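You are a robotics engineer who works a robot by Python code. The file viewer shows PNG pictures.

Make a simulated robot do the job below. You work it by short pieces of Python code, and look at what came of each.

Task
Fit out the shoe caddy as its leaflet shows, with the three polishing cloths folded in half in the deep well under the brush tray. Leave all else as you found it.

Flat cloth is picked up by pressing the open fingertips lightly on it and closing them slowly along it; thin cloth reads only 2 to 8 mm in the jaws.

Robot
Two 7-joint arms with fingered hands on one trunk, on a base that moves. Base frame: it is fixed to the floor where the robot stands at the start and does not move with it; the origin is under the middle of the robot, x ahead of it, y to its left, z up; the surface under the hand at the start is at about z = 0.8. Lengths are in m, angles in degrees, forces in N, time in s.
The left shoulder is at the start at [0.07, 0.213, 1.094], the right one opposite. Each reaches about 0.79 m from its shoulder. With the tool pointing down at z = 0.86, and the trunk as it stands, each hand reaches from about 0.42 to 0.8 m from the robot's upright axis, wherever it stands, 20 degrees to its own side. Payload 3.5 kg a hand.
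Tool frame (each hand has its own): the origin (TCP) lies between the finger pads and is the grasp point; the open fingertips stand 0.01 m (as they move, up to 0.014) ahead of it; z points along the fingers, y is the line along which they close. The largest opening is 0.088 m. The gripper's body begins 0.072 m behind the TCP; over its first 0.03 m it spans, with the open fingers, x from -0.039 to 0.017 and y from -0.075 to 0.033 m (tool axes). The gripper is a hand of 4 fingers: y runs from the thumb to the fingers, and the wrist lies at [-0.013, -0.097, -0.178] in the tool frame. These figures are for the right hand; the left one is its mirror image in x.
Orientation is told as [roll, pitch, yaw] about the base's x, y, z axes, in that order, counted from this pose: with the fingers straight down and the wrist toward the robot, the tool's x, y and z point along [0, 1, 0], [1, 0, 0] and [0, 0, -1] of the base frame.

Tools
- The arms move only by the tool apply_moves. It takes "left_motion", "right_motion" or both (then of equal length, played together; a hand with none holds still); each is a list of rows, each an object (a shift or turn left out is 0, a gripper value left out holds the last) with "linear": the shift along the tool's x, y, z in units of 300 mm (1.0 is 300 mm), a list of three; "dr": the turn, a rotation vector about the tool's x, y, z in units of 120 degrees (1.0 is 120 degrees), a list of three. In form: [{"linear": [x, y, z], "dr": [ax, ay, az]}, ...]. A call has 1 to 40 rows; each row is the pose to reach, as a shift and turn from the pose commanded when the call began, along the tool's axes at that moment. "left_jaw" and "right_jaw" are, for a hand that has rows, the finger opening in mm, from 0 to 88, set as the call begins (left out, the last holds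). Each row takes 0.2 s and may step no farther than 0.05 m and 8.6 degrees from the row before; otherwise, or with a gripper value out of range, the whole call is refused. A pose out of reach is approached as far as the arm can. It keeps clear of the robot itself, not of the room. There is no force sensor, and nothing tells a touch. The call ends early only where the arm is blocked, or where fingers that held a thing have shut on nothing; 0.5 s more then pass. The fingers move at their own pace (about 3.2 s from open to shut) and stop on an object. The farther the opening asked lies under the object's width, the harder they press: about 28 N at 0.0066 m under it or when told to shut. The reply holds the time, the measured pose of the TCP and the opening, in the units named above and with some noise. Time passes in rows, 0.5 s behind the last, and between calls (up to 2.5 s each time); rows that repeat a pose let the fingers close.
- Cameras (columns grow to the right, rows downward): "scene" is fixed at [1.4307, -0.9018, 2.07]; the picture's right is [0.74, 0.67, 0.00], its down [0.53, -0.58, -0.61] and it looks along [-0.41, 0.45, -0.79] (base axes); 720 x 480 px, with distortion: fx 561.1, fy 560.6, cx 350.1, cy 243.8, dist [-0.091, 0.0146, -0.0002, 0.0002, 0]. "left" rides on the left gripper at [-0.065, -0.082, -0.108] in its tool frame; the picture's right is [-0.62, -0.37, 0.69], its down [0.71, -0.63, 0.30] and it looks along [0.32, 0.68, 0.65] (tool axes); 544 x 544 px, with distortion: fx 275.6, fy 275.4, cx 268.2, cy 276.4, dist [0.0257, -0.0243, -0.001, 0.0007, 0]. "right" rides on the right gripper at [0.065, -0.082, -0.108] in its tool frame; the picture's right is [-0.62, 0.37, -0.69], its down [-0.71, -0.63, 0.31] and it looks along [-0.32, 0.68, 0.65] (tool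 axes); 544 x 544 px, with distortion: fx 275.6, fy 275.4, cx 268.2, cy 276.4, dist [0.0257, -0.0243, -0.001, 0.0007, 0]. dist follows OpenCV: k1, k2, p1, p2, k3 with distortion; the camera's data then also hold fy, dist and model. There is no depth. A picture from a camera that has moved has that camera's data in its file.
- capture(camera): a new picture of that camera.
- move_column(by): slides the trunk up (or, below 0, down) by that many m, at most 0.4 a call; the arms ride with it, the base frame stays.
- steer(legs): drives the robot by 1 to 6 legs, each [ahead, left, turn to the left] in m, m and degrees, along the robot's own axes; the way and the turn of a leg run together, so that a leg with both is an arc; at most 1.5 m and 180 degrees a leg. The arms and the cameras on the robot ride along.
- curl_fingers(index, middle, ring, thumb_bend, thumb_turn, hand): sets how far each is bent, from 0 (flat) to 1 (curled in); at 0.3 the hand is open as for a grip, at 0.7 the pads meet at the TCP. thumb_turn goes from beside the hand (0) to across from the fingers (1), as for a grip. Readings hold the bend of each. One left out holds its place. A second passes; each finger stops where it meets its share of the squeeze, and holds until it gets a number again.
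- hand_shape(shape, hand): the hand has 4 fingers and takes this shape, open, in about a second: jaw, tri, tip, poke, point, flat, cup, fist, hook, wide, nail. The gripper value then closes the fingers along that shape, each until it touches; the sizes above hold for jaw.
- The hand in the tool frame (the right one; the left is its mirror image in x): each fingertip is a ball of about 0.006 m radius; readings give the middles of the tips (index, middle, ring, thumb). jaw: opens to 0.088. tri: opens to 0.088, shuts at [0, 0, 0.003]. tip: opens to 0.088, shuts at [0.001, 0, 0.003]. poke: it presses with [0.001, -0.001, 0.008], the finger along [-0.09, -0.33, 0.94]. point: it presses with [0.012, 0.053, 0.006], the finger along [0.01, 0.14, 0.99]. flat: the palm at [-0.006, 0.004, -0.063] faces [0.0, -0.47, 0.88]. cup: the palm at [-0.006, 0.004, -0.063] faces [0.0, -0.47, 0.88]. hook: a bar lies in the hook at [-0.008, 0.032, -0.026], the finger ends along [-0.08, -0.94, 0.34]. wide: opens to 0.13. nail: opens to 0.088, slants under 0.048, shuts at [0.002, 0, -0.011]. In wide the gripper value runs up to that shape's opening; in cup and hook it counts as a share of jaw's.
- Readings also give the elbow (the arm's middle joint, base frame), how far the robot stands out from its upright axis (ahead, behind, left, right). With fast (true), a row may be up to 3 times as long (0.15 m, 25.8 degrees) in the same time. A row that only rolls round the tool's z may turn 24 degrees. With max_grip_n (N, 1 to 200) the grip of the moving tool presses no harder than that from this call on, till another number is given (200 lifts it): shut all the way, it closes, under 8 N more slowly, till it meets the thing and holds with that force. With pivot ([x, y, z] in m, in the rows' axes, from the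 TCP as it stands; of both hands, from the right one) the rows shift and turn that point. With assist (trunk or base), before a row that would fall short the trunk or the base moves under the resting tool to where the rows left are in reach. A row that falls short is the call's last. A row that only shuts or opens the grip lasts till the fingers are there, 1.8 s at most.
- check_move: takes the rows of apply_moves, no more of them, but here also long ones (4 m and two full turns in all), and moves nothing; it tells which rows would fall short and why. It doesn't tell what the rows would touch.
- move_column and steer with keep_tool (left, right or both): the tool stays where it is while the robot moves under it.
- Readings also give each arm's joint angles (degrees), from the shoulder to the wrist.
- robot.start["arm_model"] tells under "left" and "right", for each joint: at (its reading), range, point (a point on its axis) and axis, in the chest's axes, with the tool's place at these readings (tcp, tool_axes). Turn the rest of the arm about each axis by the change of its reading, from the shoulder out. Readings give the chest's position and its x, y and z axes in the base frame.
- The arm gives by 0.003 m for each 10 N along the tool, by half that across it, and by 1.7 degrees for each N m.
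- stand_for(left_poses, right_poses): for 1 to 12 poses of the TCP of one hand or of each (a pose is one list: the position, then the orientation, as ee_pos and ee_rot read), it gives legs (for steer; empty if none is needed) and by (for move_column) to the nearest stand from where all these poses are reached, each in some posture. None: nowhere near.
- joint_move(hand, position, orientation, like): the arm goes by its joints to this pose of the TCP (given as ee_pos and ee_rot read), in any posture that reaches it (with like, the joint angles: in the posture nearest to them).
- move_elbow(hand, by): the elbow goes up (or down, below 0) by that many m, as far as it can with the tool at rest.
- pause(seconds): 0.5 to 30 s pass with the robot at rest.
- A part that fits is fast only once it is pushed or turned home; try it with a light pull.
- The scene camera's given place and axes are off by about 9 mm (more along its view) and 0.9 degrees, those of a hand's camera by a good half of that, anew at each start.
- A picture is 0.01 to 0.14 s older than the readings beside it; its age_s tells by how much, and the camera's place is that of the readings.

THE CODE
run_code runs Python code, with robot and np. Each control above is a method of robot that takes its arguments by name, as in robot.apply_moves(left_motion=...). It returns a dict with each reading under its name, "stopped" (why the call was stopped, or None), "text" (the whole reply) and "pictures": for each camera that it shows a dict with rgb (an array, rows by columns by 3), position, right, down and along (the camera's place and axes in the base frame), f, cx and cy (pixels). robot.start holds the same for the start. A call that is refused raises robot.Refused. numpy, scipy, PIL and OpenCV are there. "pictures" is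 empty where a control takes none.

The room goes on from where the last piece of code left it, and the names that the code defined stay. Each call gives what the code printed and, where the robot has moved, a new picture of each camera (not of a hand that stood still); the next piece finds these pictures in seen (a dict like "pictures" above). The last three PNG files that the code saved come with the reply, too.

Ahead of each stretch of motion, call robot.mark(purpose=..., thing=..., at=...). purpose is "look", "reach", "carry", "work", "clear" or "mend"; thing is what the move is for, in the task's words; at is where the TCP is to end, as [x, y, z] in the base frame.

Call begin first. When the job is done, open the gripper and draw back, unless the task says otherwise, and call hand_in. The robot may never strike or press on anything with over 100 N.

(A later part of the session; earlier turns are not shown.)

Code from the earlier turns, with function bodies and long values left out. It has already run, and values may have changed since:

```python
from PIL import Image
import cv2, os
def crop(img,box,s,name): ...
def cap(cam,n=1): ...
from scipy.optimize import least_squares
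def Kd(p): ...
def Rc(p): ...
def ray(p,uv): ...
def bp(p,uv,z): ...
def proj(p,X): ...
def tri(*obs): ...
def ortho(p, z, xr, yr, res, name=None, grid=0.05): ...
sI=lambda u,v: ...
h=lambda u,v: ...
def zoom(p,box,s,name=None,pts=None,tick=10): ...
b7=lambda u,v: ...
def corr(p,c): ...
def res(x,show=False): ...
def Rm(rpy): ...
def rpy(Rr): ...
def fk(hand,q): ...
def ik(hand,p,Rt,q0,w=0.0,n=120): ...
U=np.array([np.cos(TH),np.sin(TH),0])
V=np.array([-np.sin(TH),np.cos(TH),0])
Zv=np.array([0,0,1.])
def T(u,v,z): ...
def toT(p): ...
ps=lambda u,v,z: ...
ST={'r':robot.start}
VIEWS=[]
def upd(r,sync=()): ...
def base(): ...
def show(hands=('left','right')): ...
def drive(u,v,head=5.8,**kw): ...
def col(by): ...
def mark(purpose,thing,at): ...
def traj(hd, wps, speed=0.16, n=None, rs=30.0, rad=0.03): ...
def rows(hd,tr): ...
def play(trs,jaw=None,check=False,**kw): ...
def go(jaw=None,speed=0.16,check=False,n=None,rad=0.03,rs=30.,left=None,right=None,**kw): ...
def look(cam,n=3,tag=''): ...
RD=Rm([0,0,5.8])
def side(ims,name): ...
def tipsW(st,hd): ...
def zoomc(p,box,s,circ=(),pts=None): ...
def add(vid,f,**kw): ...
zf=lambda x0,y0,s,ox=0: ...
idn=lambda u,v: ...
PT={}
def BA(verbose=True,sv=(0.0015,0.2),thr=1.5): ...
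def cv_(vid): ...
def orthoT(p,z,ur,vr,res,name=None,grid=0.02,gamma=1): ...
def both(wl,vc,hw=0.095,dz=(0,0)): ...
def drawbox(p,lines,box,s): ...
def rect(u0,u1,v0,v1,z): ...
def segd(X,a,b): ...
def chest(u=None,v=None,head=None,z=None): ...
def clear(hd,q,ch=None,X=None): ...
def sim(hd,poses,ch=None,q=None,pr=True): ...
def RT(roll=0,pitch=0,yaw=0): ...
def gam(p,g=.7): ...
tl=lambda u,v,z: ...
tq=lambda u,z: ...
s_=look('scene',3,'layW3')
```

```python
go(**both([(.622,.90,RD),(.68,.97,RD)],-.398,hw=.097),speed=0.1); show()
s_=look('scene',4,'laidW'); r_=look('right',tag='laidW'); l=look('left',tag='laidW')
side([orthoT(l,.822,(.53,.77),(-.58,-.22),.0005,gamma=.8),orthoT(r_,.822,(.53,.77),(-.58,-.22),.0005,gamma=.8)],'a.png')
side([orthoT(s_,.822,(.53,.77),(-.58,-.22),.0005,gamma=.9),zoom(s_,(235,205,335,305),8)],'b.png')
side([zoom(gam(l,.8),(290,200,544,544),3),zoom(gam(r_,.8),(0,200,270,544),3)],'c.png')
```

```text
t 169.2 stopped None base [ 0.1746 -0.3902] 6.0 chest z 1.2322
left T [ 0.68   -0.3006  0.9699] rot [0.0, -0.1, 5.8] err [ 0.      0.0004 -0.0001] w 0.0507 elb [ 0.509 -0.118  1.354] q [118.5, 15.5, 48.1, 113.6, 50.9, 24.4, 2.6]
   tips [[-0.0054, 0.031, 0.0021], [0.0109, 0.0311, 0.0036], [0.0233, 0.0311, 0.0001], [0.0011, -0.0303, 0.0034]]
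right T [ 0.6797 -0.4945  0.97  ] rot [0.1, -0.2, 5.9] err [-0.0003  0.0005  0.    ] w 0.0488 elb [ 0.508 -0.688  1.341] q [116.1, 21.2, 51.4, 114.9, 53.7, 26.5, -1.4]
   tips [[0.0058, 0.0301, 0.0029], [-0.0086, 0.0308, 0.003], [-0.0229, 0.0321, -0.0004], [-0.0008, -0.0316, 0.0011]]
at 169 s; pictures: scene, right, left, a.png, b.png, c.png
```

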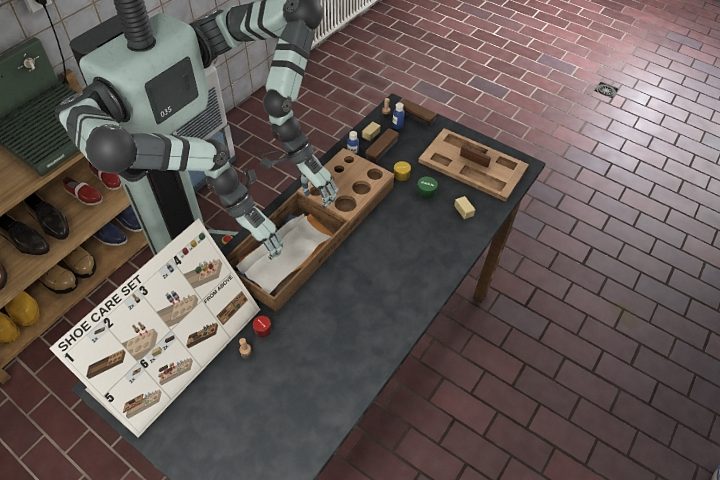

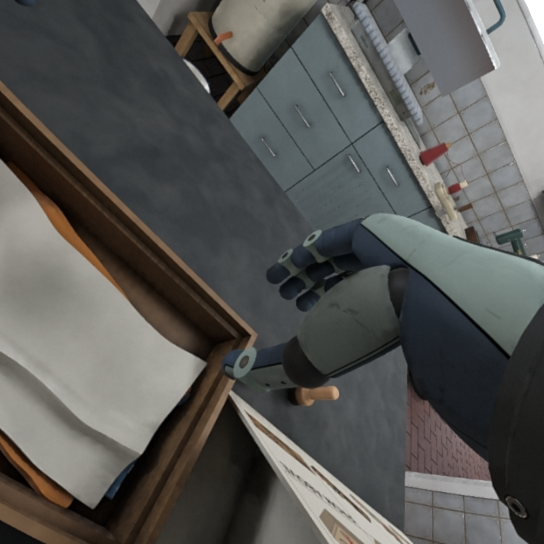

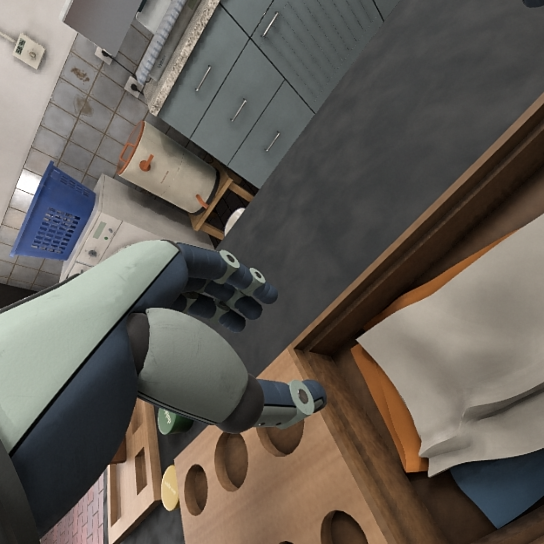

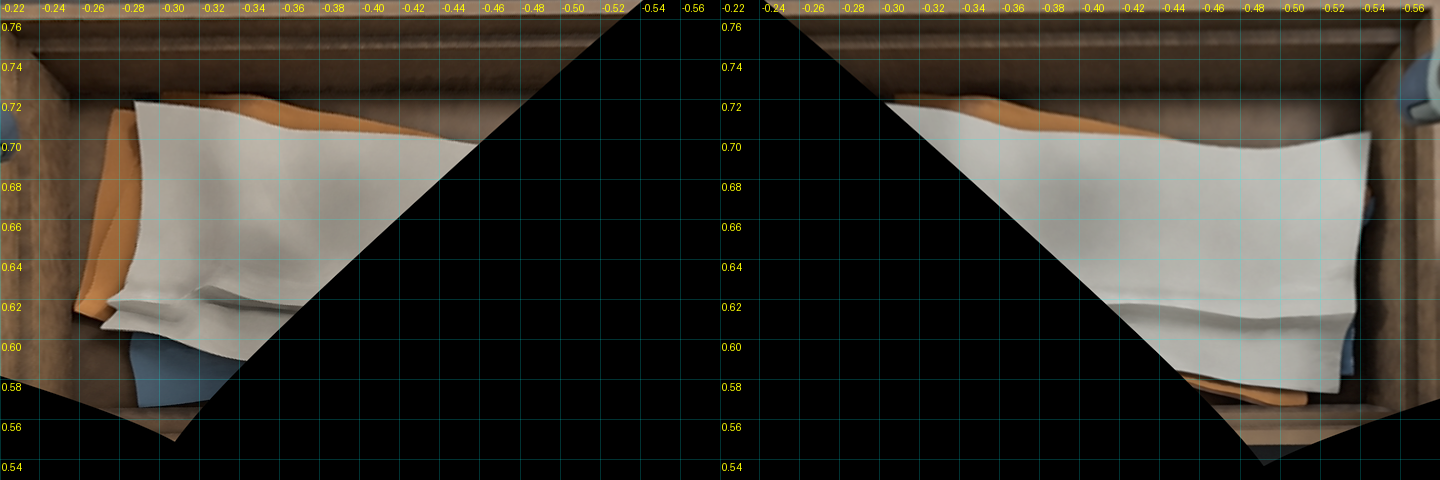

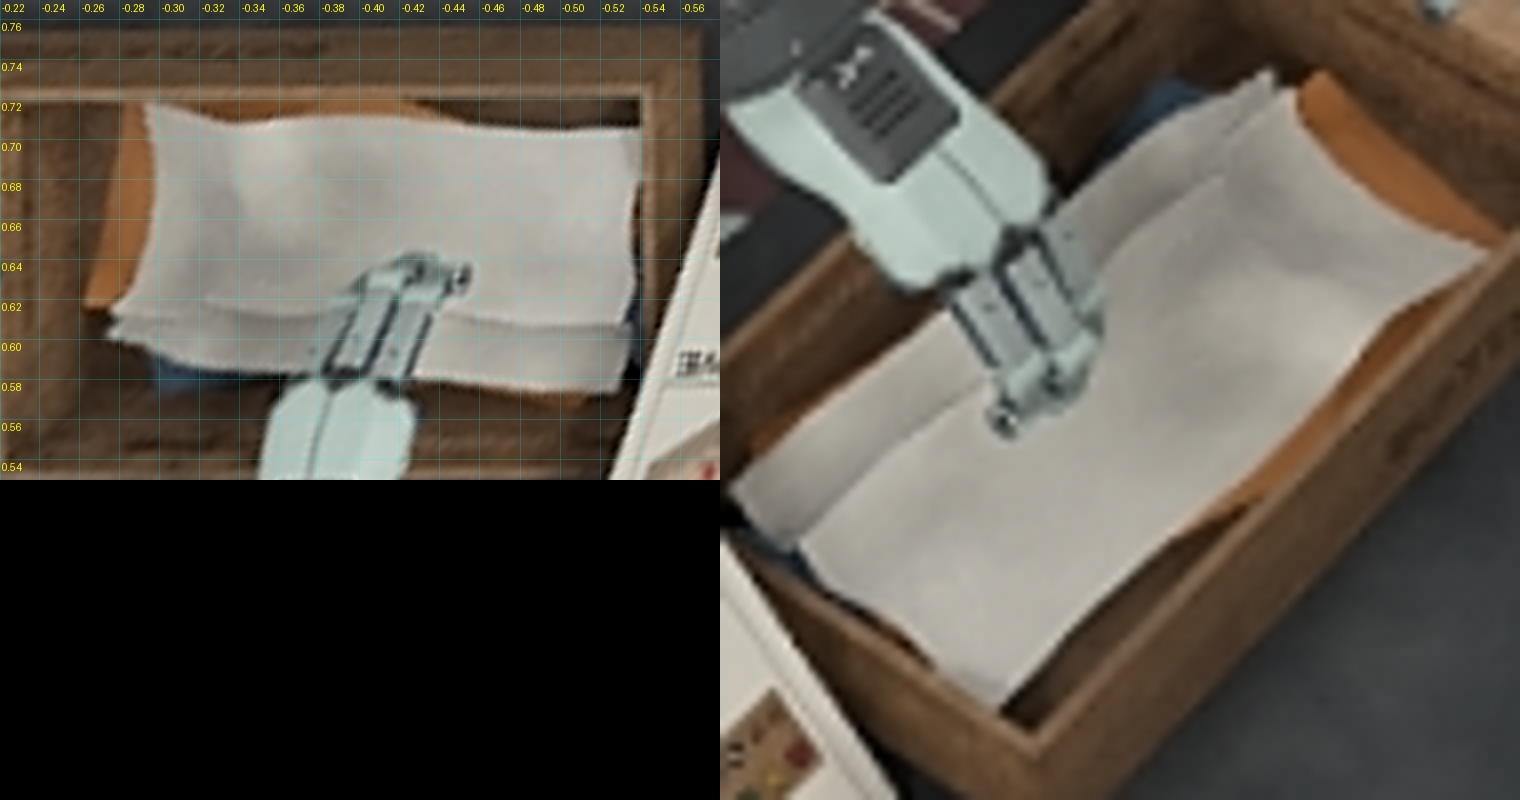

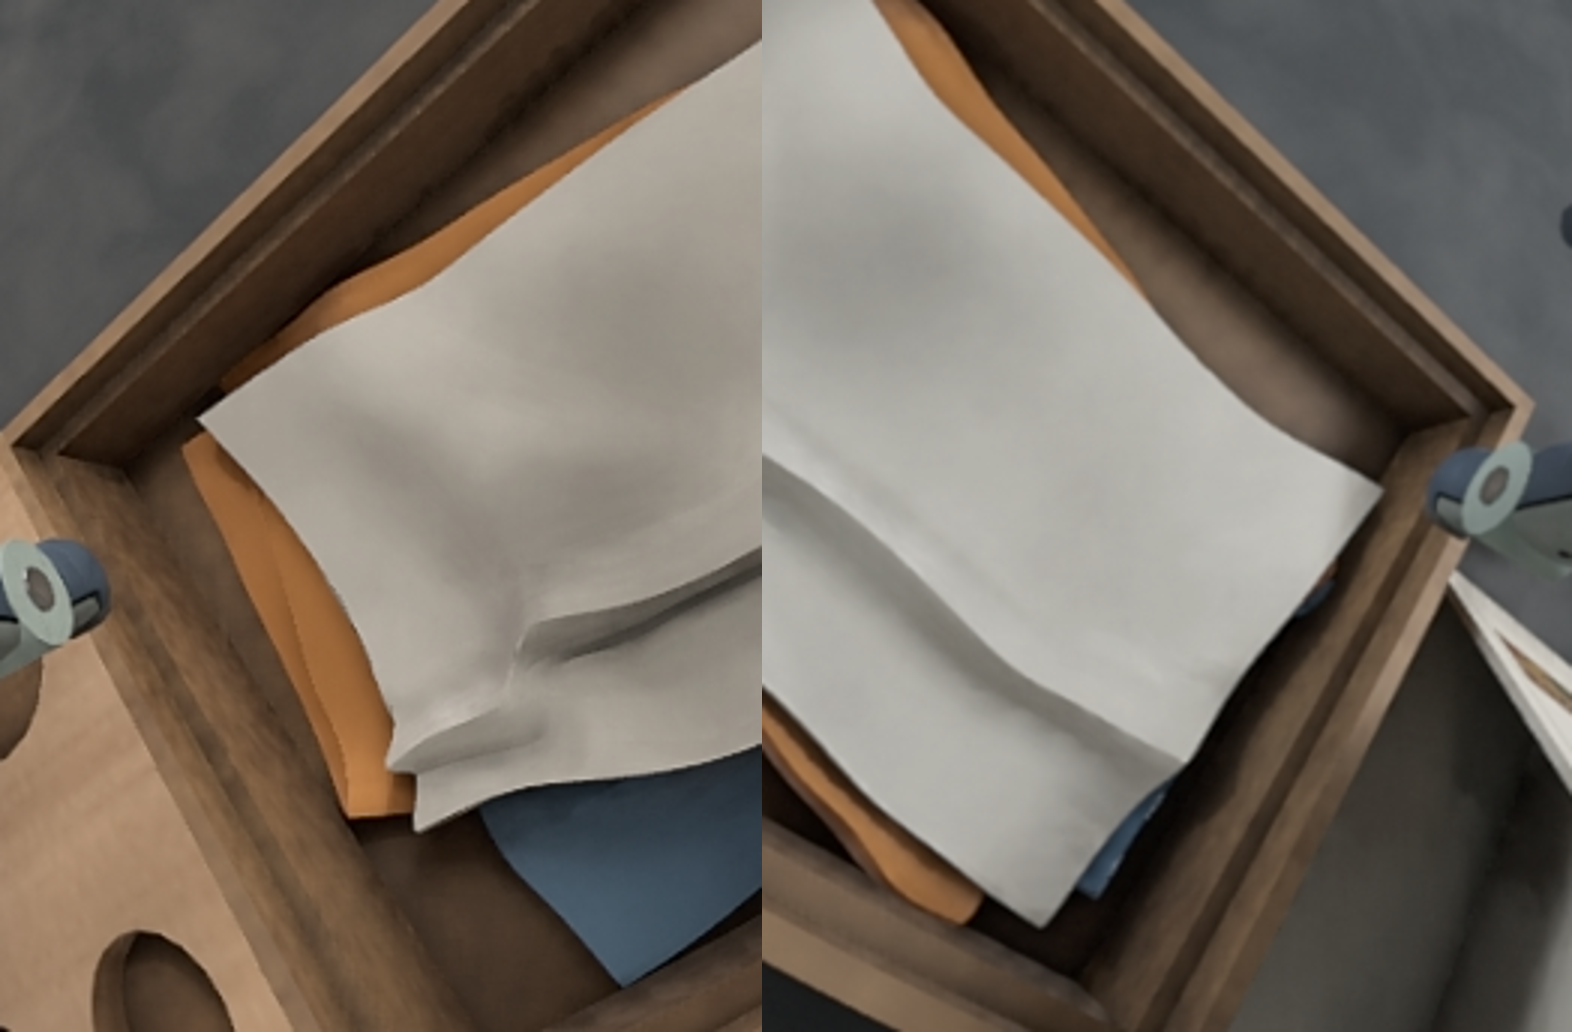

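```python
from scipy.ndimage import map_coordinates, gaussian_filter
def fimg(p):
    return gaussian_filter((p['rgb'].astype(np.float32)/255.)**0.7,(0.6,0.6,0))
def edgesearch(im,uv,nrm,w,thr=0.012,pri=None):
    ts=np.arange(-w,w+.01,0.25); Q=uv[:,None,:]+ts[None,:,None]*nrm[:,None,:]
    val=np.stack([map_coordinates(im[...,c],[Q[...,1],Q[...,0]],order=1,mode='nearest') for c in range(3)],-1)
    g=np.linalg.norm(val[:,4:]-val[:,:-4],axis=2); tt=ts[2:-2]
    k=(g*np.exp(-0.5*(tt/(w*0.9))**2)).argmax(1); ok=(k>0)&(k<len(tt)-1)&(g[np.arange(len(k)),k]>thr)
    ok&=(uv[:,0]>2)&(uv[:,1]>2)&(uv[:,0]<im.shape[1]-3)&(uv[:,1]<im.shape[0]-3)
    k=np.clip(k,1,len(tt)-2); i=np.arange(len(k)); a,b,c=g[i,k-1],g[i,k],g[i,k+1]
    d=np.clip(0.5*(a-c)/(a-2*b+c-1e-9),-1,1)*0.25
    return uv+(tt[k]+d)[:,None]*nrm,ok
def fitmodel(model,x0,views,ws=(5,3,2),prior=None,mask=None,thr=0.02):
    # model(x,view)->(points Nx3, tangents Nx3)
    x=np.array(x0,float); ims=[fimg(p) for p in views]
    for w in ws:
        D=[]
        for p,im in zip(views,ims):
            X,Tn=model(x,p); uv=proj(p,X).reshape(-1,2); t=proj(p,X+1e-4*Tn).reshape(-1,2)-uv; t/=np.linalg.norm(t,axis=1,keepdims=True)+1e-12; n=np.c_[t[:,1],-t[:,0]]
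            q,ok=edgesearch(im,uv,n,w if p['cam']!='scene' else max(1.5,w/2),thr)
            if mask is not None: ok&=mask(p,uv)
            D.append((q,n,ok))
        def f(y):
            r=[(((proj(p,model(y,p)[0]).reshape(-1,2)-q)*n).sum(1))[ok] for p,(q,n,ok) in zip(views,D)]
            if prior is not None: r.append((y-np.array(x0))/np.array(prior))
            return np.concatenate(r)
        s=least_squares(f,x,loss='cauchy',f_scale=0.5,x_scale=0.001); x=s.x
    r=f(x); return x,float(np.median(np.abs(r))),float(np.mean(np.abs(r)<0.6)),D
def circ(u,v,z,r,a0=0,a1=360,n=48):
    a=np.radians(np.linspace(a0,a1,n,endpoint=False)); d=np.cos(a)[:,None]*U+np.sin(a)[:,None]*V
    return T(u,v,z)+r*d,-np.sin(a)[:,None]*U+np.cos(a)[:,None]*V
mcirc=lambda x,p:circ(*x)
def overlay(p,X,pad=25,s=5,g=.7,size=None):
    uv=proj(p,X).reshape(-1,2); ok=uv[:,0]>-100; lo=np.floor(uv[ok].min(0)-pad).astype(int); hi=np.ceil(uv[ok].max(0)+pad).astype(int)
    if size: s=size/max(hi-lo)
    return zoom(gam(p,g),(lo[0],lo[1],hi[0],hi[1]),s,None,uv)
for p in VIEWS: print(p['id'],p['cam'],p['tag'],end=' | ')
print()
HOLE={}
for n,r in(('holeD1',.015),('holeD2',.015),('holeB1',.019),('holeB2',.019),('holeRed',.023),('holeYel',.027),('holeGrn',.031)):
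    x,m,fr_,_=fitmodel(mcirc,[*toT(PT[n]),r],[cv_(2),cv_(0)]+([cv_(1)] if n in('holeRed','holeYel') else [])); HOLE[n]=x; print(n,x,round(m,2),round(fr_,2))
for n,r,vs in(('grn',.029,(0,1,2,3)),('yel',.025,(0,1,2,3)),('red',.021,(0,4))):
    x,m,fr_,_=fitmodel(mcirc,[*toT(PT[n]),r],[cv_(i) for i in vs]); HOLE[n]=x; print(n,x,round(m,2),round(fr_,2))
```

```text
0 scene start | 1 left start | 2 right start | 3 left high | 4 right high | 5 scene high | 6 left hoverblue | 7 right hoverblue | 8 scene hoverblue | 9 left touchblue | 10 right touchblue | 11 scene pinchblue | 12 scene liftblue | 13 right atwell | 14 left atwell | 15 scene lay1 | 16 scene lay2 | 17 scene laid1 | 18 left laid1 | 19 right laid1 | 20 right smooth | 21 scene laid1b | 22 right laid1b | 23 left laid1b | 24 left hoverO | 25 right hoverO | 26 scene hoverO | 27 scene pinchO | 28 left hoverO2 | 29 right hoverO2 | 30 scene hoverO2 | 31 scene pinchO | 32 right hoverO3 | 33 scene hoverO3 | 34 scene pinchO | 35 scene liftO | 36 scene layO1 | 37 scene layO2 | 38 scene layO3 | 39 scene laidO | 40 right laidO | 41 left laidO | 42 scene mendO | 43 scene mendO | 44 right bunch | 45 scene mendO2 | 46 scene laidO2 | 47 right laidO2 | 48 left laidO2 | 49 left hoverW | 50 right hoverW | 51 scene hoverW | 52 scene pinchW | 53 left hoverW2 | 54 right hoverW2 | 55 scene hoverW2 | 56 left hoverW3 | 57 right hoverW3 | 58 scene hoverW3 | 59 left hoverW4 | 60 right hoverW4 | 61 scene hoverW4 | 62 scene pinchW2 | 63 left W5 | 64 right W5 | 65 scene W5 | 66 left W6 | 67 scene W6 | 68 left W7 | 69 scene W7 | 70 left W8 | 71 right W8 | 72 scene W8 | 73 left W9 | 74 right W9 | 75 scene W9 | 76 scene liftW | 77 scene layW1 | 78 scene layW2 | 79 scene layW3 | 80 scene laidW | 81 right laidW | 82 left laidW | 
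holeD1 [ 0.596  -0.0449  0.8591  0.0153] 0.12 1.0
holeD2 [ 0.5966 -0.0951  0.8589  0.0152] 0.15 1.0
holeB1 [ 0.5968 -0.1505  0.8593  0.0192] 0.15 1.0
holeB2 [ 0.5975 -0.2079  0.8589  0.0192] 0.15 1.0
holeRed [ 0.6957 -0.0474  0.8581  0.0234] 0.2 0.99
holeYel [ 0.6963 -0.116   0.858   0.0274] 0.2 0.97
holeGrn [ 0.696  -0.195   0.859   0.0312] 0.15 0.99
grn [0.8311 0.0391 0.83   0.0303] 0.22 0.92
yel [0.7315 0.052  0.8301 0.0263] 0.24 0.89
red [ 0.7526 -0.6202  0.8286  0.0218] 0.16 0.94
at 169 s; pictures: none, as the robot has not moved
```

```python
side([zoom(gam(VIEWS[13],.6),(180,430,320,530),6),zoom(gam(VIEWS[18],.6),(150,390,330,544),4.5)],'a.png')
side([zoom(gam(VIEWS[19],.6),(220,350,345,435),6),zoom(gam(VIEWS[1],.6),(300,140,420,250),6)],'b.png')
side([zoom(gam(VIEWS[1],.6),(300,330,420,460),6),zoom(gam(VIEWS[1],.6),(460,210,544,310),7)],'c.png')
```

```text
at 169 s; pictures: a.png, b.png, c.png
```

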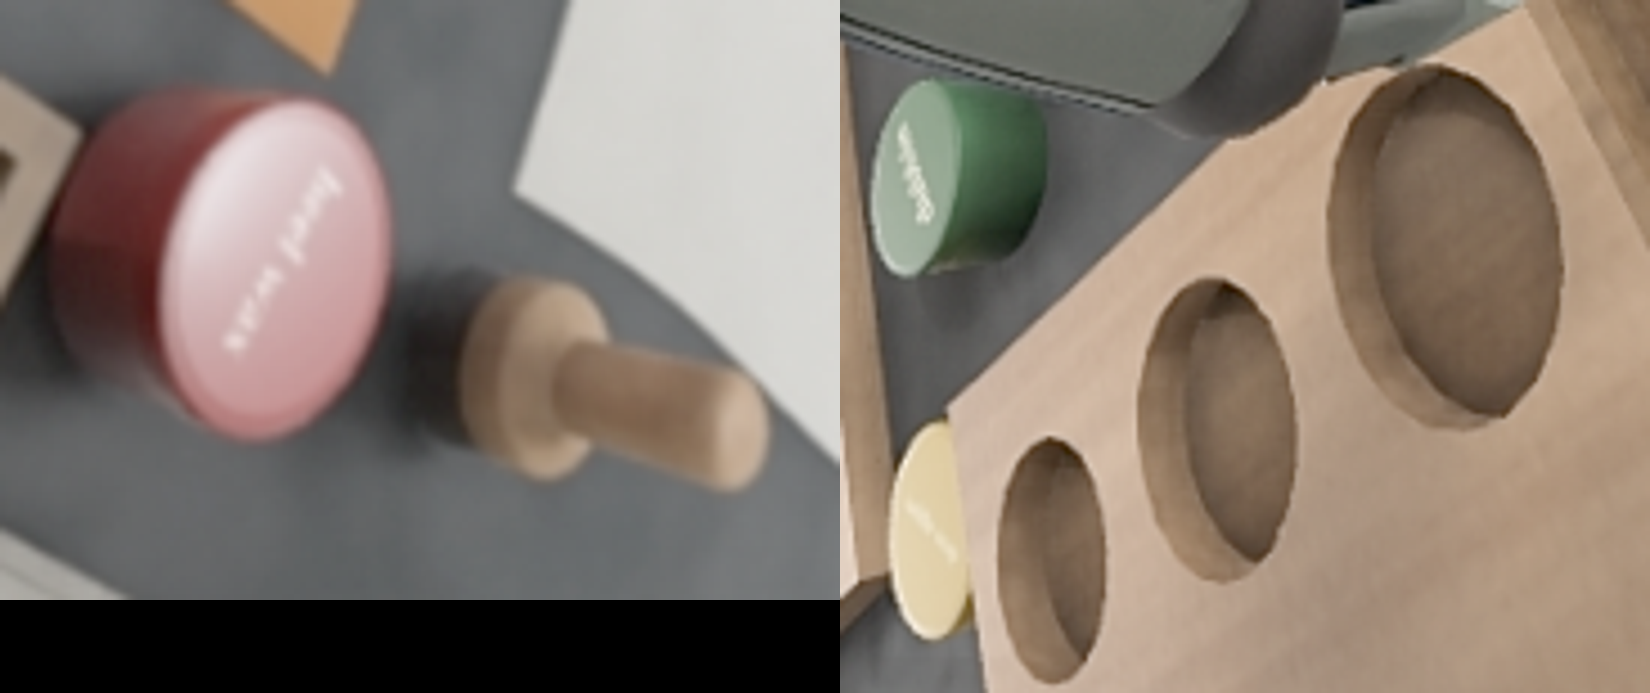

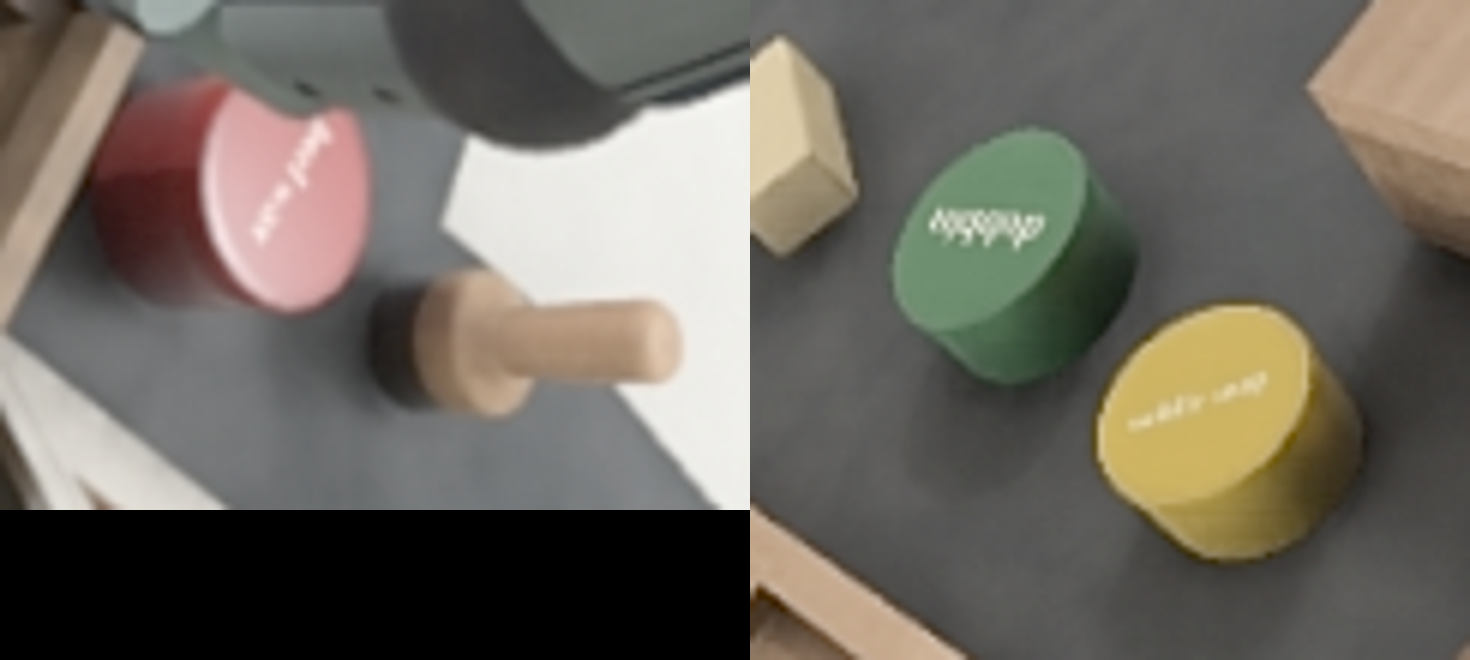

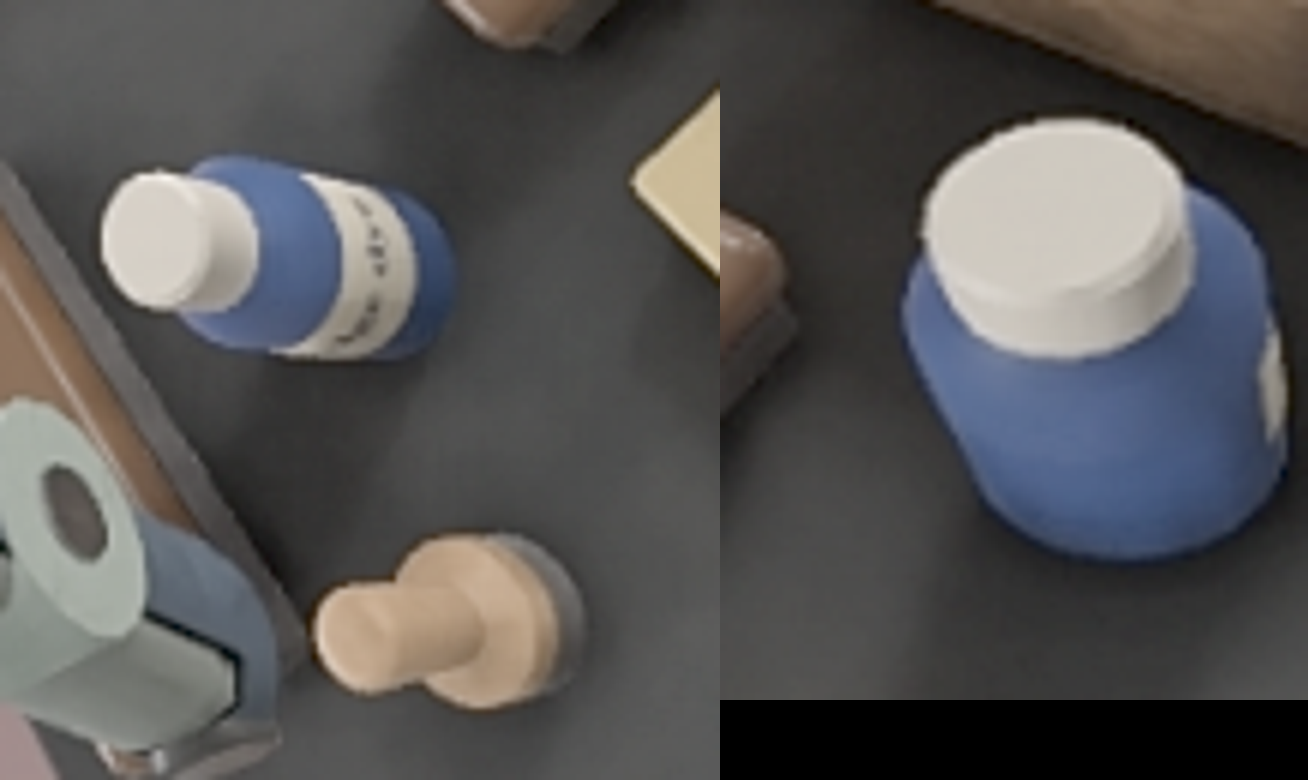

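```python
def cylsil(u,v,z0,z1,r,p,n=10):
    c=T(u,v,0); d=np.array(p['position'])-c; d[2]=0; D=np.linalg.norm(d); d/=D; e=np.cross(Zv,d); ca=r/D; sa=np.sqrt(1-ca*ca); X=[]
    for sg in(1,-1):
        for z in np.linspace(z0,z1,n): X.append(c+r*(ca*d+sg*sa*e)+z*Zv)
    return np.array(X),np.tile(Zv,(2*n,1))
def azim(p,u,v):
    d=toT(np.array(p['position']))[:2]-[u,v]; return np.degrees(np.arctan2(d[1],d[0]))
def cat(*a): return np.concatenate([x[0] for x in a]),np.concatenate([x[1] for x in a])
X,e=tri((cv_(13),zf(180,430,6)(742,432)),(cv_(19),zf(220,350,6)(663,342)),(cv_(0),zf(40,210,5)(1012,653)),(cv_(4),zf(0,100,2.5,735)(1283,951))); print('daub2 top',toT(X),e)
def mdaub(x,p):
    u,v,rh,rb=x; return cat(cylsil(u,v,.832,.858,rh,p),cylsil(u,v,.812,.819,rb,p,5))
vs=[cv_(i) for i in(13,19,4,0)]
x,m,f_,_=fitmodel(mdaub,[*toT(X)[:2],.0075,.014],vs,ws=(6,4,2)); print('daub2',x,m,f_); D2=x
side([overlay(p,mdaub(x,p)[0],size=400) for p in vs],'a.png')
x,m,f_,_=fitmodel(mcirc,HOLE['red'],[cv_(i) for i in(13,4,0)]); print('red',x,m,f_); HOLE['red']=x
for n in('holeD1','holeGrn','holeB2'):
    x,m,f_,_=fitmodel(lambda x,p:circ(x[0],x[1],*HOLE[n][2:]),HOLE[n][:2],[cv_(76)]); x2,*_=fitmodel(lambda x,p:circ(x[0],x[1],*HOLE[n][2:]),HOLE[n][:2],[cv_(0)]); print(n,'moved',x-x2)
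print('--- left at dauber2')
ch=chest(.26,-.53,-6,1.232); sim('left',[(T(.767,-.703,.98),RT(0,8,-25)),(T(.767,-.703,.853),RT(0,8,-25))],ch)
print('--- left at holes')
for zc in(1.232,1.13):
  ch=chest(.09,-.08,5.8,zc)
  sim('left',[(T(.597,-.095,.95),RT(0,0,-25)),(T(.597,-.095,.89),RT(0,0,-25)),(T(.597,-.208,.92),RT(0,0,-25)),(T(.597,-.208,.99),RT(0,0,-25)),(T(.554,.034,.879),RT(0,0,-25)),(T(.528,.264,.853),RT(0,0,-25)),(T(.528,.264,.98),RT(0,0,-25)),(T(.591,.24,.879),RT(0,0,-25)),(T(.731,.052,.822),RT(0,0,-10))],ch)
```

```text
daub2 top [ 0.7631 -0.6949  0.8639] [0.0012, 0.0012, 0.0006, 0.0023]
daub2 [ 0.7633 -0.6952  0.0076  0.014 ] 0.3012875282214579 0.6785714285714286
red [ 0.7513 -0.6215  0.8295  0.0219] 0.39314497998579456 0.7194244604316546
holeD1 moved [-0.  0.]
holeGrn moved [-0.  0.]
holeB2 moved [0.     0.0001]
--- left at dauber2
left [ 0.767 -0.703  0.98 ] e 0.0 [112.  -7.  55.  79.  49.  -0. -13.] elb [ 0.63 -0.45  1.33] clr [0.239 0.165 0.143 0.121 0.106]
left [ 0.767 -0.703  0.853] e 0.0 [ 95. -12.  46.  69.  40.   8. -16.] elb [ 0.63 -0.47  1.24] clr [0.17  0.092 0.079 0.057 0.043]
--- left at holes
left [ 0.597 -0.095  0.95 ] e 0.0 [112.   7.  50. 101.  35.  19. -24.] elb [0.44 0.15 1.33] clr [0.734 0.534 0.503 0.47  0.452]
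left [ 0.597 -0.095  0.89 ] e 0.0 [104.   5.  46.  96.  30.  24. -27.] elb [0.45 0.14 1.28] clr [0.71  0.524 0.499 0.472 0.454]
left [ 0.597 -0.208  0.92 ] e 0.0 [103. -13.  54.  80.  41.  16. -20.] elb [0.44 0.05 1.28] clr [0.625 0.417 0.388 0.358 0.34 ]
left [ 0.597 -0.208  0.99 ] e 0.0 [112. -10.  60.  84.  46.  10. -18.] elb [0.43 0.06 1.32] clr [0.652 0.437 0.399 0.357 0.339]
left [0.554 0.034 0.879] e 0.0 [106.  30.  37. 115.  18.  32. -46.] elb [0.42 0.26 1.28] clr [0.786 0.665 0.631 0.605 0.587]
left [0.528 0.264 0.853] e 0.0 [117.  65.  13. 107.   0.   7. -85.] elb [0.29 0.4  1.27] clr [0.786 0.893 0.863 0.837 0.82 ]
left [0.528 0.264 0.98 ] e 0.0 [158.  71.   1. 118.  27.   0. -80.] elb [0.22 0.41 1.31] clr [0.786 0.899 0.868 0.832 0.813]
left [0.591 0.24  0.879] e 0.0 [113.  55.  22. 100.   5.   3. -75.] elb [0.33 0.37 1.28] clr [0.786 0.859 0.833 0.807 0.788]
left [0.731 0.052 0.822] e 0.0 [ 87.  13.  43.  60.  21.   8. -42.] elb [0.45 0.18 1.2 ] clr [0.732 0.634 0.622 0.607 0.599]
left [ 0.597 -0.095  0.95 ] e 0.0 [125.  11.  57. 104.  43.   7. -21.] elb [0.41 0.16 1.29] clr [0.739 0.534 0.503 0.47  0.452]
left [ 0.597 -0.095  0.89 ] e 0.0 [117.   9.  53. 103.  39.  15. -22.] elb [0.43 0.15 1.25] clr [0.721 0.523 0.499 0.472 0.454]
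left [ 0.597 -0.208  0.92 ] e 0.0 [117. -10.  60.  85.  46.   6. -16.] elb [0.42 0.06 1.25] clr [0.63  0.418 0.388 0.358 0.34 ]
left [ 0.597 -0.208  0.99 ] e 0.0 [125.  -8.  65.  84.  50.  -3. -17.] elb [0.4  0.06 1.29] clr [0.652 0.437 0.399 0.357 0.339]
left [0.554 0.034 0.879] e 0.0 [120.  35.  46. 124.  35.  23. -37.] elb [0.39 0.29 1.24] clr [0.772 0.659 0.631 0.605 0.587]
left [0.528 0.264 0.853] e 0.0 [136.  83.  28. 116.  37.   5. -87.] elb [0.21 0.42 1.15] clr [0.772 0.891 0.863 0.837 0.82 ]
left [0.528 0.264 0.98 ] e 0.0 [154.  82.  39. 118.  62.  -7. -78.] elb [0.2  0.42 1.17] clr [0.772 0.892 0.868 0.832 0.813]
left [0.591 0.24  0.879] e 0.0 [129.  65.  34. 107.  30.  -1. -76.] elb [0.28 0.39 1.2 ] clr [0.772 0.855 0.833 0.807 0.788]
left [0.731 0.052 0.822] e 0.0 [101.  19.  49.  73.  31.   7. -41.] elb [0.44 0.21 1.17] clr [0.748 0.633 0.622 0.607 0.599]
at 169 s; pictures: a.png
```

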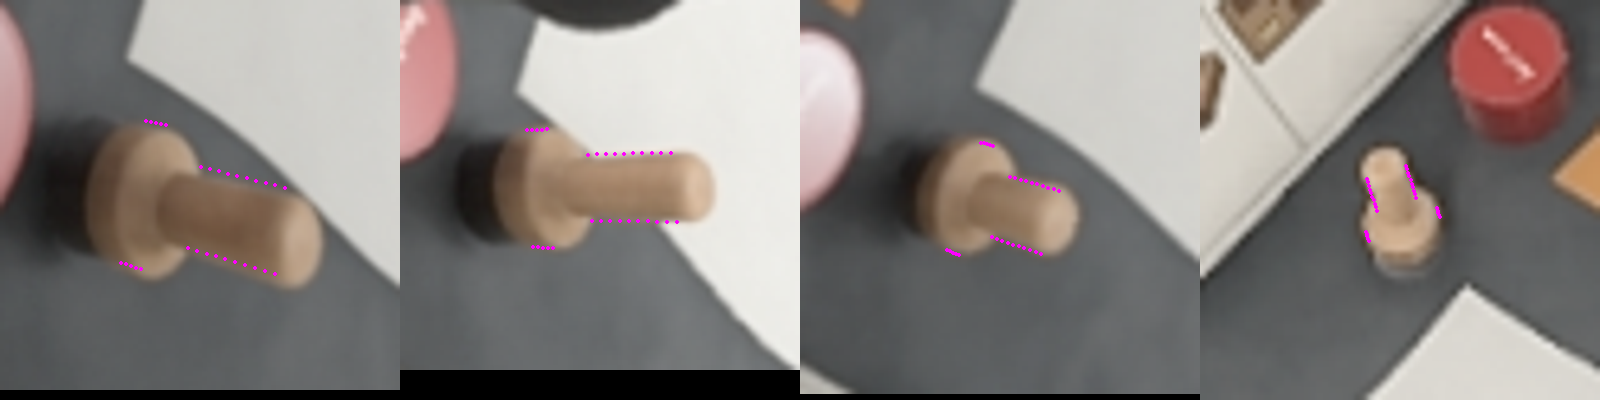

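```python
for o in((0,0,0),(0,6,0),(0,0,-30),(0,0,-45),(0,4,-25)):
    print(o); sim('right',[(T(.7515,-.6215,.92),RT(*o)),(T(.7515,-.6215,.8245),RT(*o))])
ch=chest(.09,-.08,5.8,1.232)
sim('right',[(T(.696,-.047,.95),RT(0,0,20)),(T(.696,-.047,.868),RT(0,0,20)),(T(.696,-.047,.868),RT(0,0,0))],ch)
```

```text
(0, 0, 0)
right [ 0.752 -0.622  0.92 ] e 0.0 [109.  37.  41.  97.  31.  20. -35.] elb [ 0.49 -0.76  1.29] clr [0.191 0.083 0.061 0.06  0.063]
right [ 0.752 -0.622  0.824] e 0.0 [ 94.  32.  39.  86.  20.  23. -38.] elb [ 0.51 -0.74  1.23] clr [0.125 0.021 0.013 0.013 0.016]
(0, 6, 0)
right [ 0.752 -0.622  0.92 ] e 0.0 [109.  34.  43.  91.  36.  11. -34.] elb [ 0.5  -0.75  1.29] clr [0.191 0.101 0.082 0.07  0.063]
right [ 0.752 -0.622  0.824] e 0.0 [ 95.  30.  41.  81.  25.  15. -37.] elb [ 0.51 -0.73  1.23] clr [0.125 0.038 0.034 0.022 0.016]
(0, 0, -30)
right [ 0.752 -0.622  0.92 ] e 0.0 [107.  24.  45.  91.  56.  22.   6.] elb [ 0.52 -0.71  1.29] clr [0.184 0.096 0.067 0.063 0.063]
right [ 0.752 -0.622  0.824] e 0.0 [93. 20. 42. 80. 46. 27.  4.] elb [ 0.53 -0.69  1.23] clr [0.116 0.039 0.019 0.016 0.016]
(0, 0, -45)
right [ 0.752 -0.622  0.92 ] e 0.0 [105.  18.  47.  84.  66.  17.  22.] elb [ 0.53 -0.67  1.29] clr [0.174 0.107 0.079 0.068 0.063]
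right [ 0.752 -0.622  0.824] e 0.0 [91. 14. 43. 73. 57. 21. 20.] elb [ 0.54 -0.65  1.22] clr [0.106 0.045 0.033 0.021 0.016]
(0, 4, -25)
right [ 0.752 -0.622  0.92 ] e 0.0 [107.  27.  45.  90.  52.  18.  -3.] elb [ 0.51 -0.72  1.29] clr [0.186 0.104 0.077 0.068 0.063]
right [ 0.752 -0.622  0.824] e 0.0 [94. 23. 42. 80. 42. 22. -5.] elb [ 0.53 -0.7   1.23] clr [0.12  0.044 0.03  0.02  0.016]
right [ 0.696 -0.047  0.95 ] e 0.0 [103.  -0.  53.  70.  37.   6. -33.] elb [ 0.45 -0.27  1.28] clr [0.349 0.356 0.448 0.457 0.484]
right [ 0.696 -0.047  0.868] e 0.0 [ 92.  -4.  48.  61.  30.   9. -36.] elb [ 0.45 -0.25  1.22] clr [0.332 0.339 0.432 0.451 0.48 ]
right [ 0.696 -0.047  0.868] e 0.0 [ 89. -10.  53.  54.  46.  15. -20.] elb [ 0.44 -0.22  1.21] clr [0.357 0.364 0.477 0.483 0.494]
at 169 s; pictures: none, as the robot has not moved
```

```python
mark('reach','red tin',T(.7515,-.6215,.8245))
upd(robot.hand_shape(shape='tri',hand='right')); print(ST['r']['right_fingertips'],ST['r']['right_bend'])
RA=RT(0,4,-20)
def tcp_for(c,Rt,off): return c-Rt@np.array(off)
cred=T(.7515,-.6215,.8215)
go(right=[(tcp_for(cred,RA,(-.002,0,.003))+[0,0,.11],RA),(tcp_for(cred,RA,(-.002,0,.003))+[0,0,.045],RA)],jaw=62,speed=0.14); show(('right',))
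print(clear('right',ST['r']['right_joint angles']))
r_=look('right',tag='hoverRed')
def mtin(x,p,zt,r,h=.034):
    u,v=x[:2]; a=azim(p,u,v)
    return cat(circ(u,v,zt,r),circ(u,v,zt-h,r-.0003,a-70,a+70,16),cylsil(u,v,zt-h+.004,zt-.004,r,p,6))
x,m,f_,_=fitmodel(lambda x,p:circ(*x,.0219),[.7515,-.6215,.8295],[r_],ws=(8,4,2)); print(x,m,f_)
x2,m,f_,_=fitmodel(lambda x,p:circ(*x,.8295,.0219),[.7515,-.6215],[r_],ws=(8,4,2)); print(x2,m,f_)
overlay(r_,mtin(x,r_,x[2],.0219)[0],size=800).save('a.png')
```

```text
[[0.0073, 0.0483, 0.0027], [-0.0065, 0.049, 0.0035], [-0.021, -0.0068, -0.0435], [-0.0001, -0.0505, 0.0017]] [0.3, 0.31, 0.92, 0.35, 0.98]
t 172.5 stopped None base [ 0.1746 -0.3902] 6.0 chest z 1.2325
right T [ 0.7522 -0.6208  0.8692] rot [0.0, 4.1, -14.2] err [-0.0002 -0.0011 -0.0003] w 0.0614 elb [ 0.517 -0.717  1.265] q [101.3, 26.7, 42.5, 87.3, 42.7, 20.8, -9.4]
   tips [[0.0073, 0.0369, 0.004], [-0.0077, 0.0376, 0.0028], [-0.0206, -0.0054, -0.0458], [0.0003, -0.0375, 0.0012]]
[0.156 0.069 0.05  0.042 0.038]
[ 0.7577 -0.6321  0.8109] 0.15005804793688618 0.9782608695652174
[ 0.7485 -0.6221] 0.42876923823303725 0.625
at 172 s; pictures: scene, right, a.png
```

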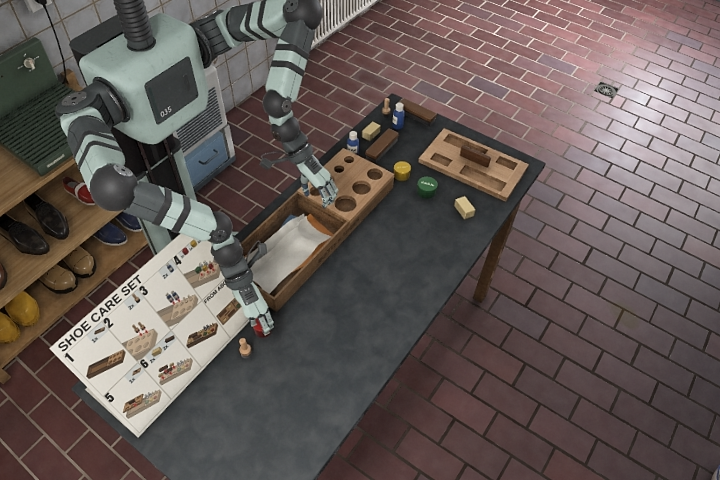

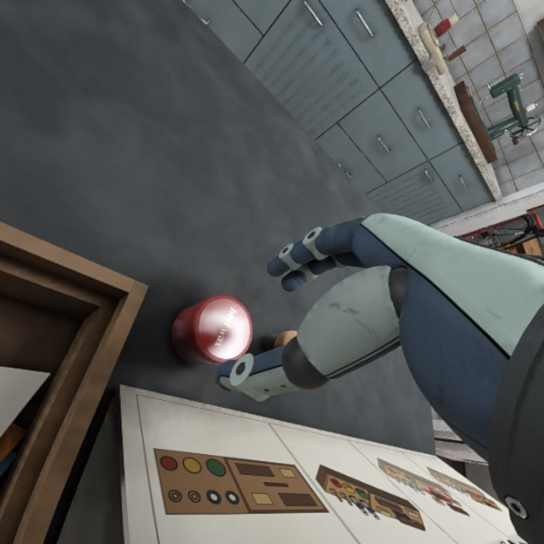

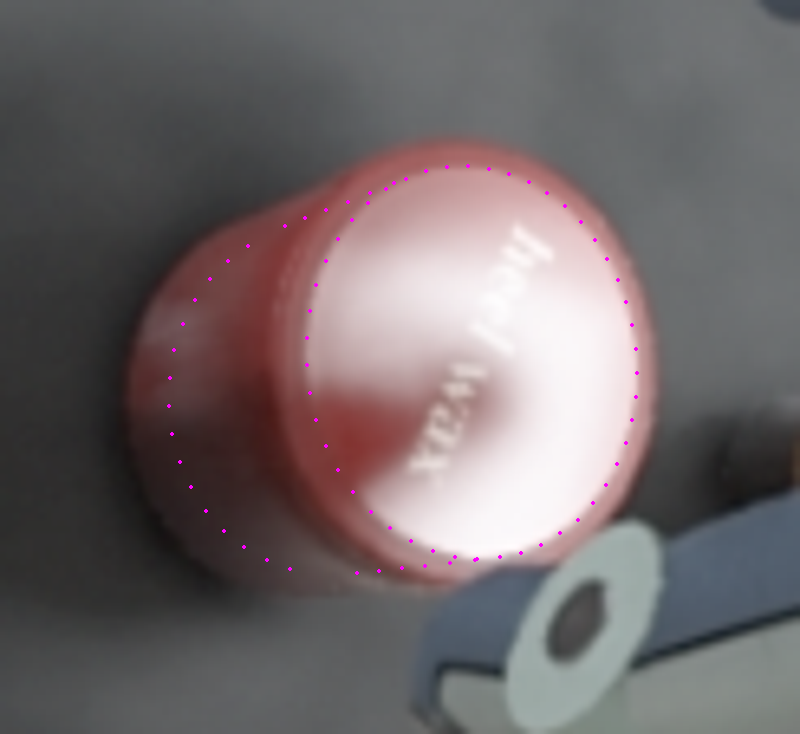

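```python
def mtin(x,p,zt,r,h=.034):
    u,v=x[:2]; a=azim(p,u,v)
    return cat(circ(u,v,zt-.0007,r,a+100,a+260,24),circ(u,v,zt-h+.0005,r-.0004,a-75,a+75,20),cylsil(u,v,zt-h+.006,zt-.003,r,p,8))
x,m,f_,_=fitmodel(lambda x,p:mtin(x,p,x[2],.022),[.7492,-.6215,.8295],[r_],ws=(3,2,1.5)); print(x,m,f_)
a=overlay(r_,mtin(x,r_,x[2],.022)[0],size=700)
src=np.float32([[153,448],[166,514],[328,513],[296,463]]); dst=np.float32([[1000,100],[1000,400],[100,400],[100,100]])
src=np.float32([[153,448],[296,463],[328,513],[166,514]]); dst=np.float32([[100,100],[1000,100],[1000,410],[100,410]])
w=cv2.warpPerspective(r_['rgb'],cv2.getPerspectiveTransform(src,dst),(1100,520),flags=cv2.INTER_CUBIC)
side([a,Image.fromarray(w)],'a.png')
```

```text
[ 0.7516 -0.6221  0.8258] 0.2668555087829209 0.8653846153846154
at 172 s; pictures: a.png
```

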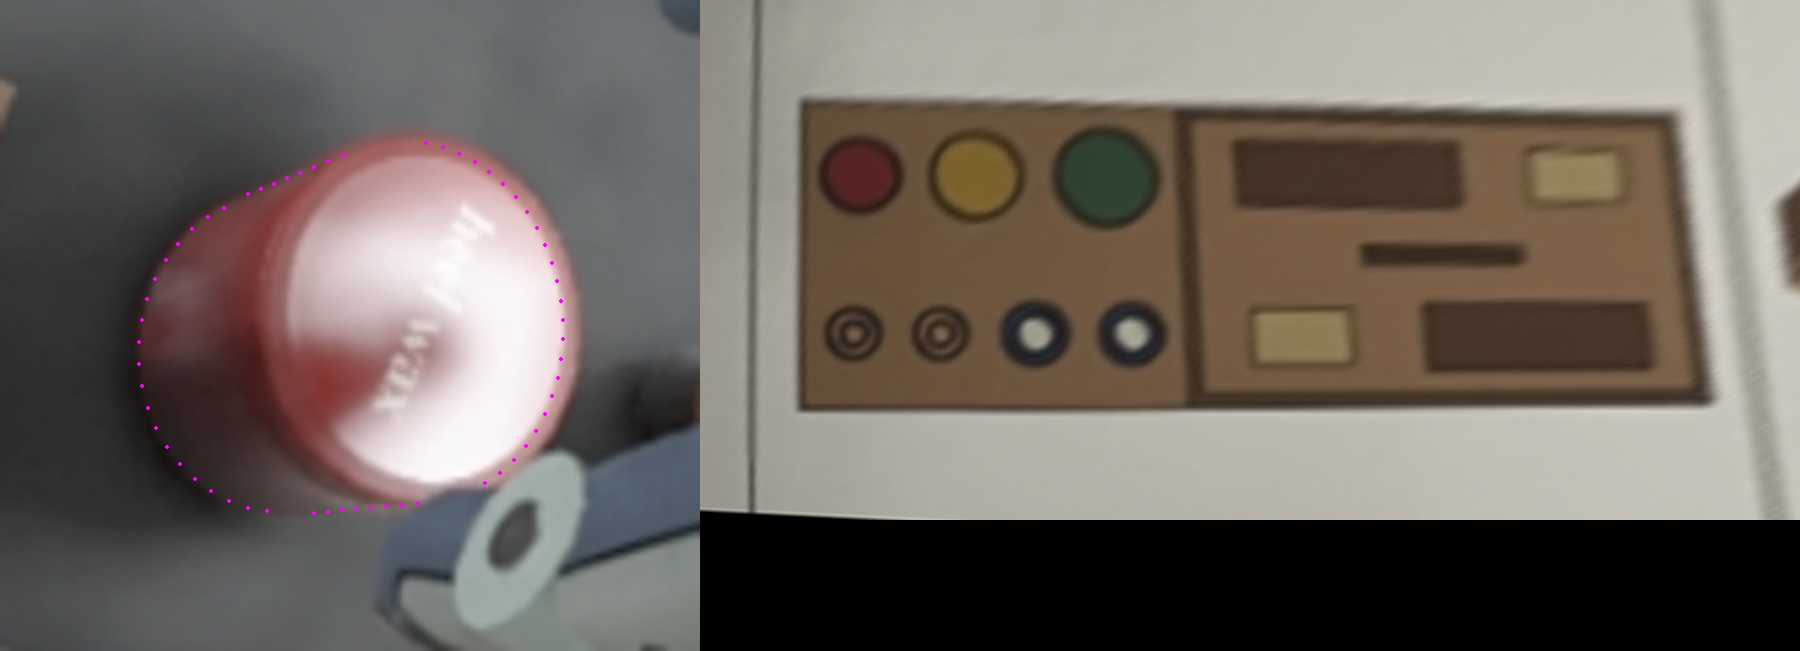

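```python
cred=T(.7512,-.622,.8205)
g=tcp_for(cred,RA,(0,0,.003))
go(right=[(g,RA)],speed=0.06); show(('right',)); r1=look('right',tag='preRed')
go(right=[(g,RA)],jaw=0,n=2,max_grip_n=12); show(('right',)); r2=look('right',tag='gripRed')
side([zoom(gam(r1),(180,210,380,410),4),zoom(gam(r2),(180,210,380,410),4)],'a.png')
```

```text
t 173.9 stopped None base [ 0.1746 -0.3902] 6.0 chest z 1.2324
right T [ 0.7514 -0.6223  0.8233] rot [0.0, 4.1, -14.2] err [-0.     -0.0002 -0.0002] w 0.0614 elb [ 0.523 -0.708  1.234] q [94.8, 24.5, 40.5, 81.8, 37.3, 22.2, -10.7]
   tips [[0.0073, 0.0369, 0.004], [-0.0077, 0.0376, 0.0028], [-0.0206, -0.0054, -0.0458], [0.0003, -0.0375, 0.0012]]
t 176.0 stopped None base [ 0.1746 -0.3902] 6.0 chest z 1.2324
right T [ 0.751  -0.6224  0.8234] rot [0.0, 4.1, -14.2] err [-0.0003 -0.0003 -0.0001] w 0.0359 elb [ 0.523 -0.708  1.234] q [94.8, 24.6, 40.5, 81.9, 37.3, 22.2, -10.7]
   tips [[0.0066, 0.0258, 0.0046], [-0.0082, 0.0239, 0.0026], [-0.0208, -0.0064, -0.052], [-0.0001, -0.0255, 0.0025]]
at 176 s; pictures: scene, right, a.png
```

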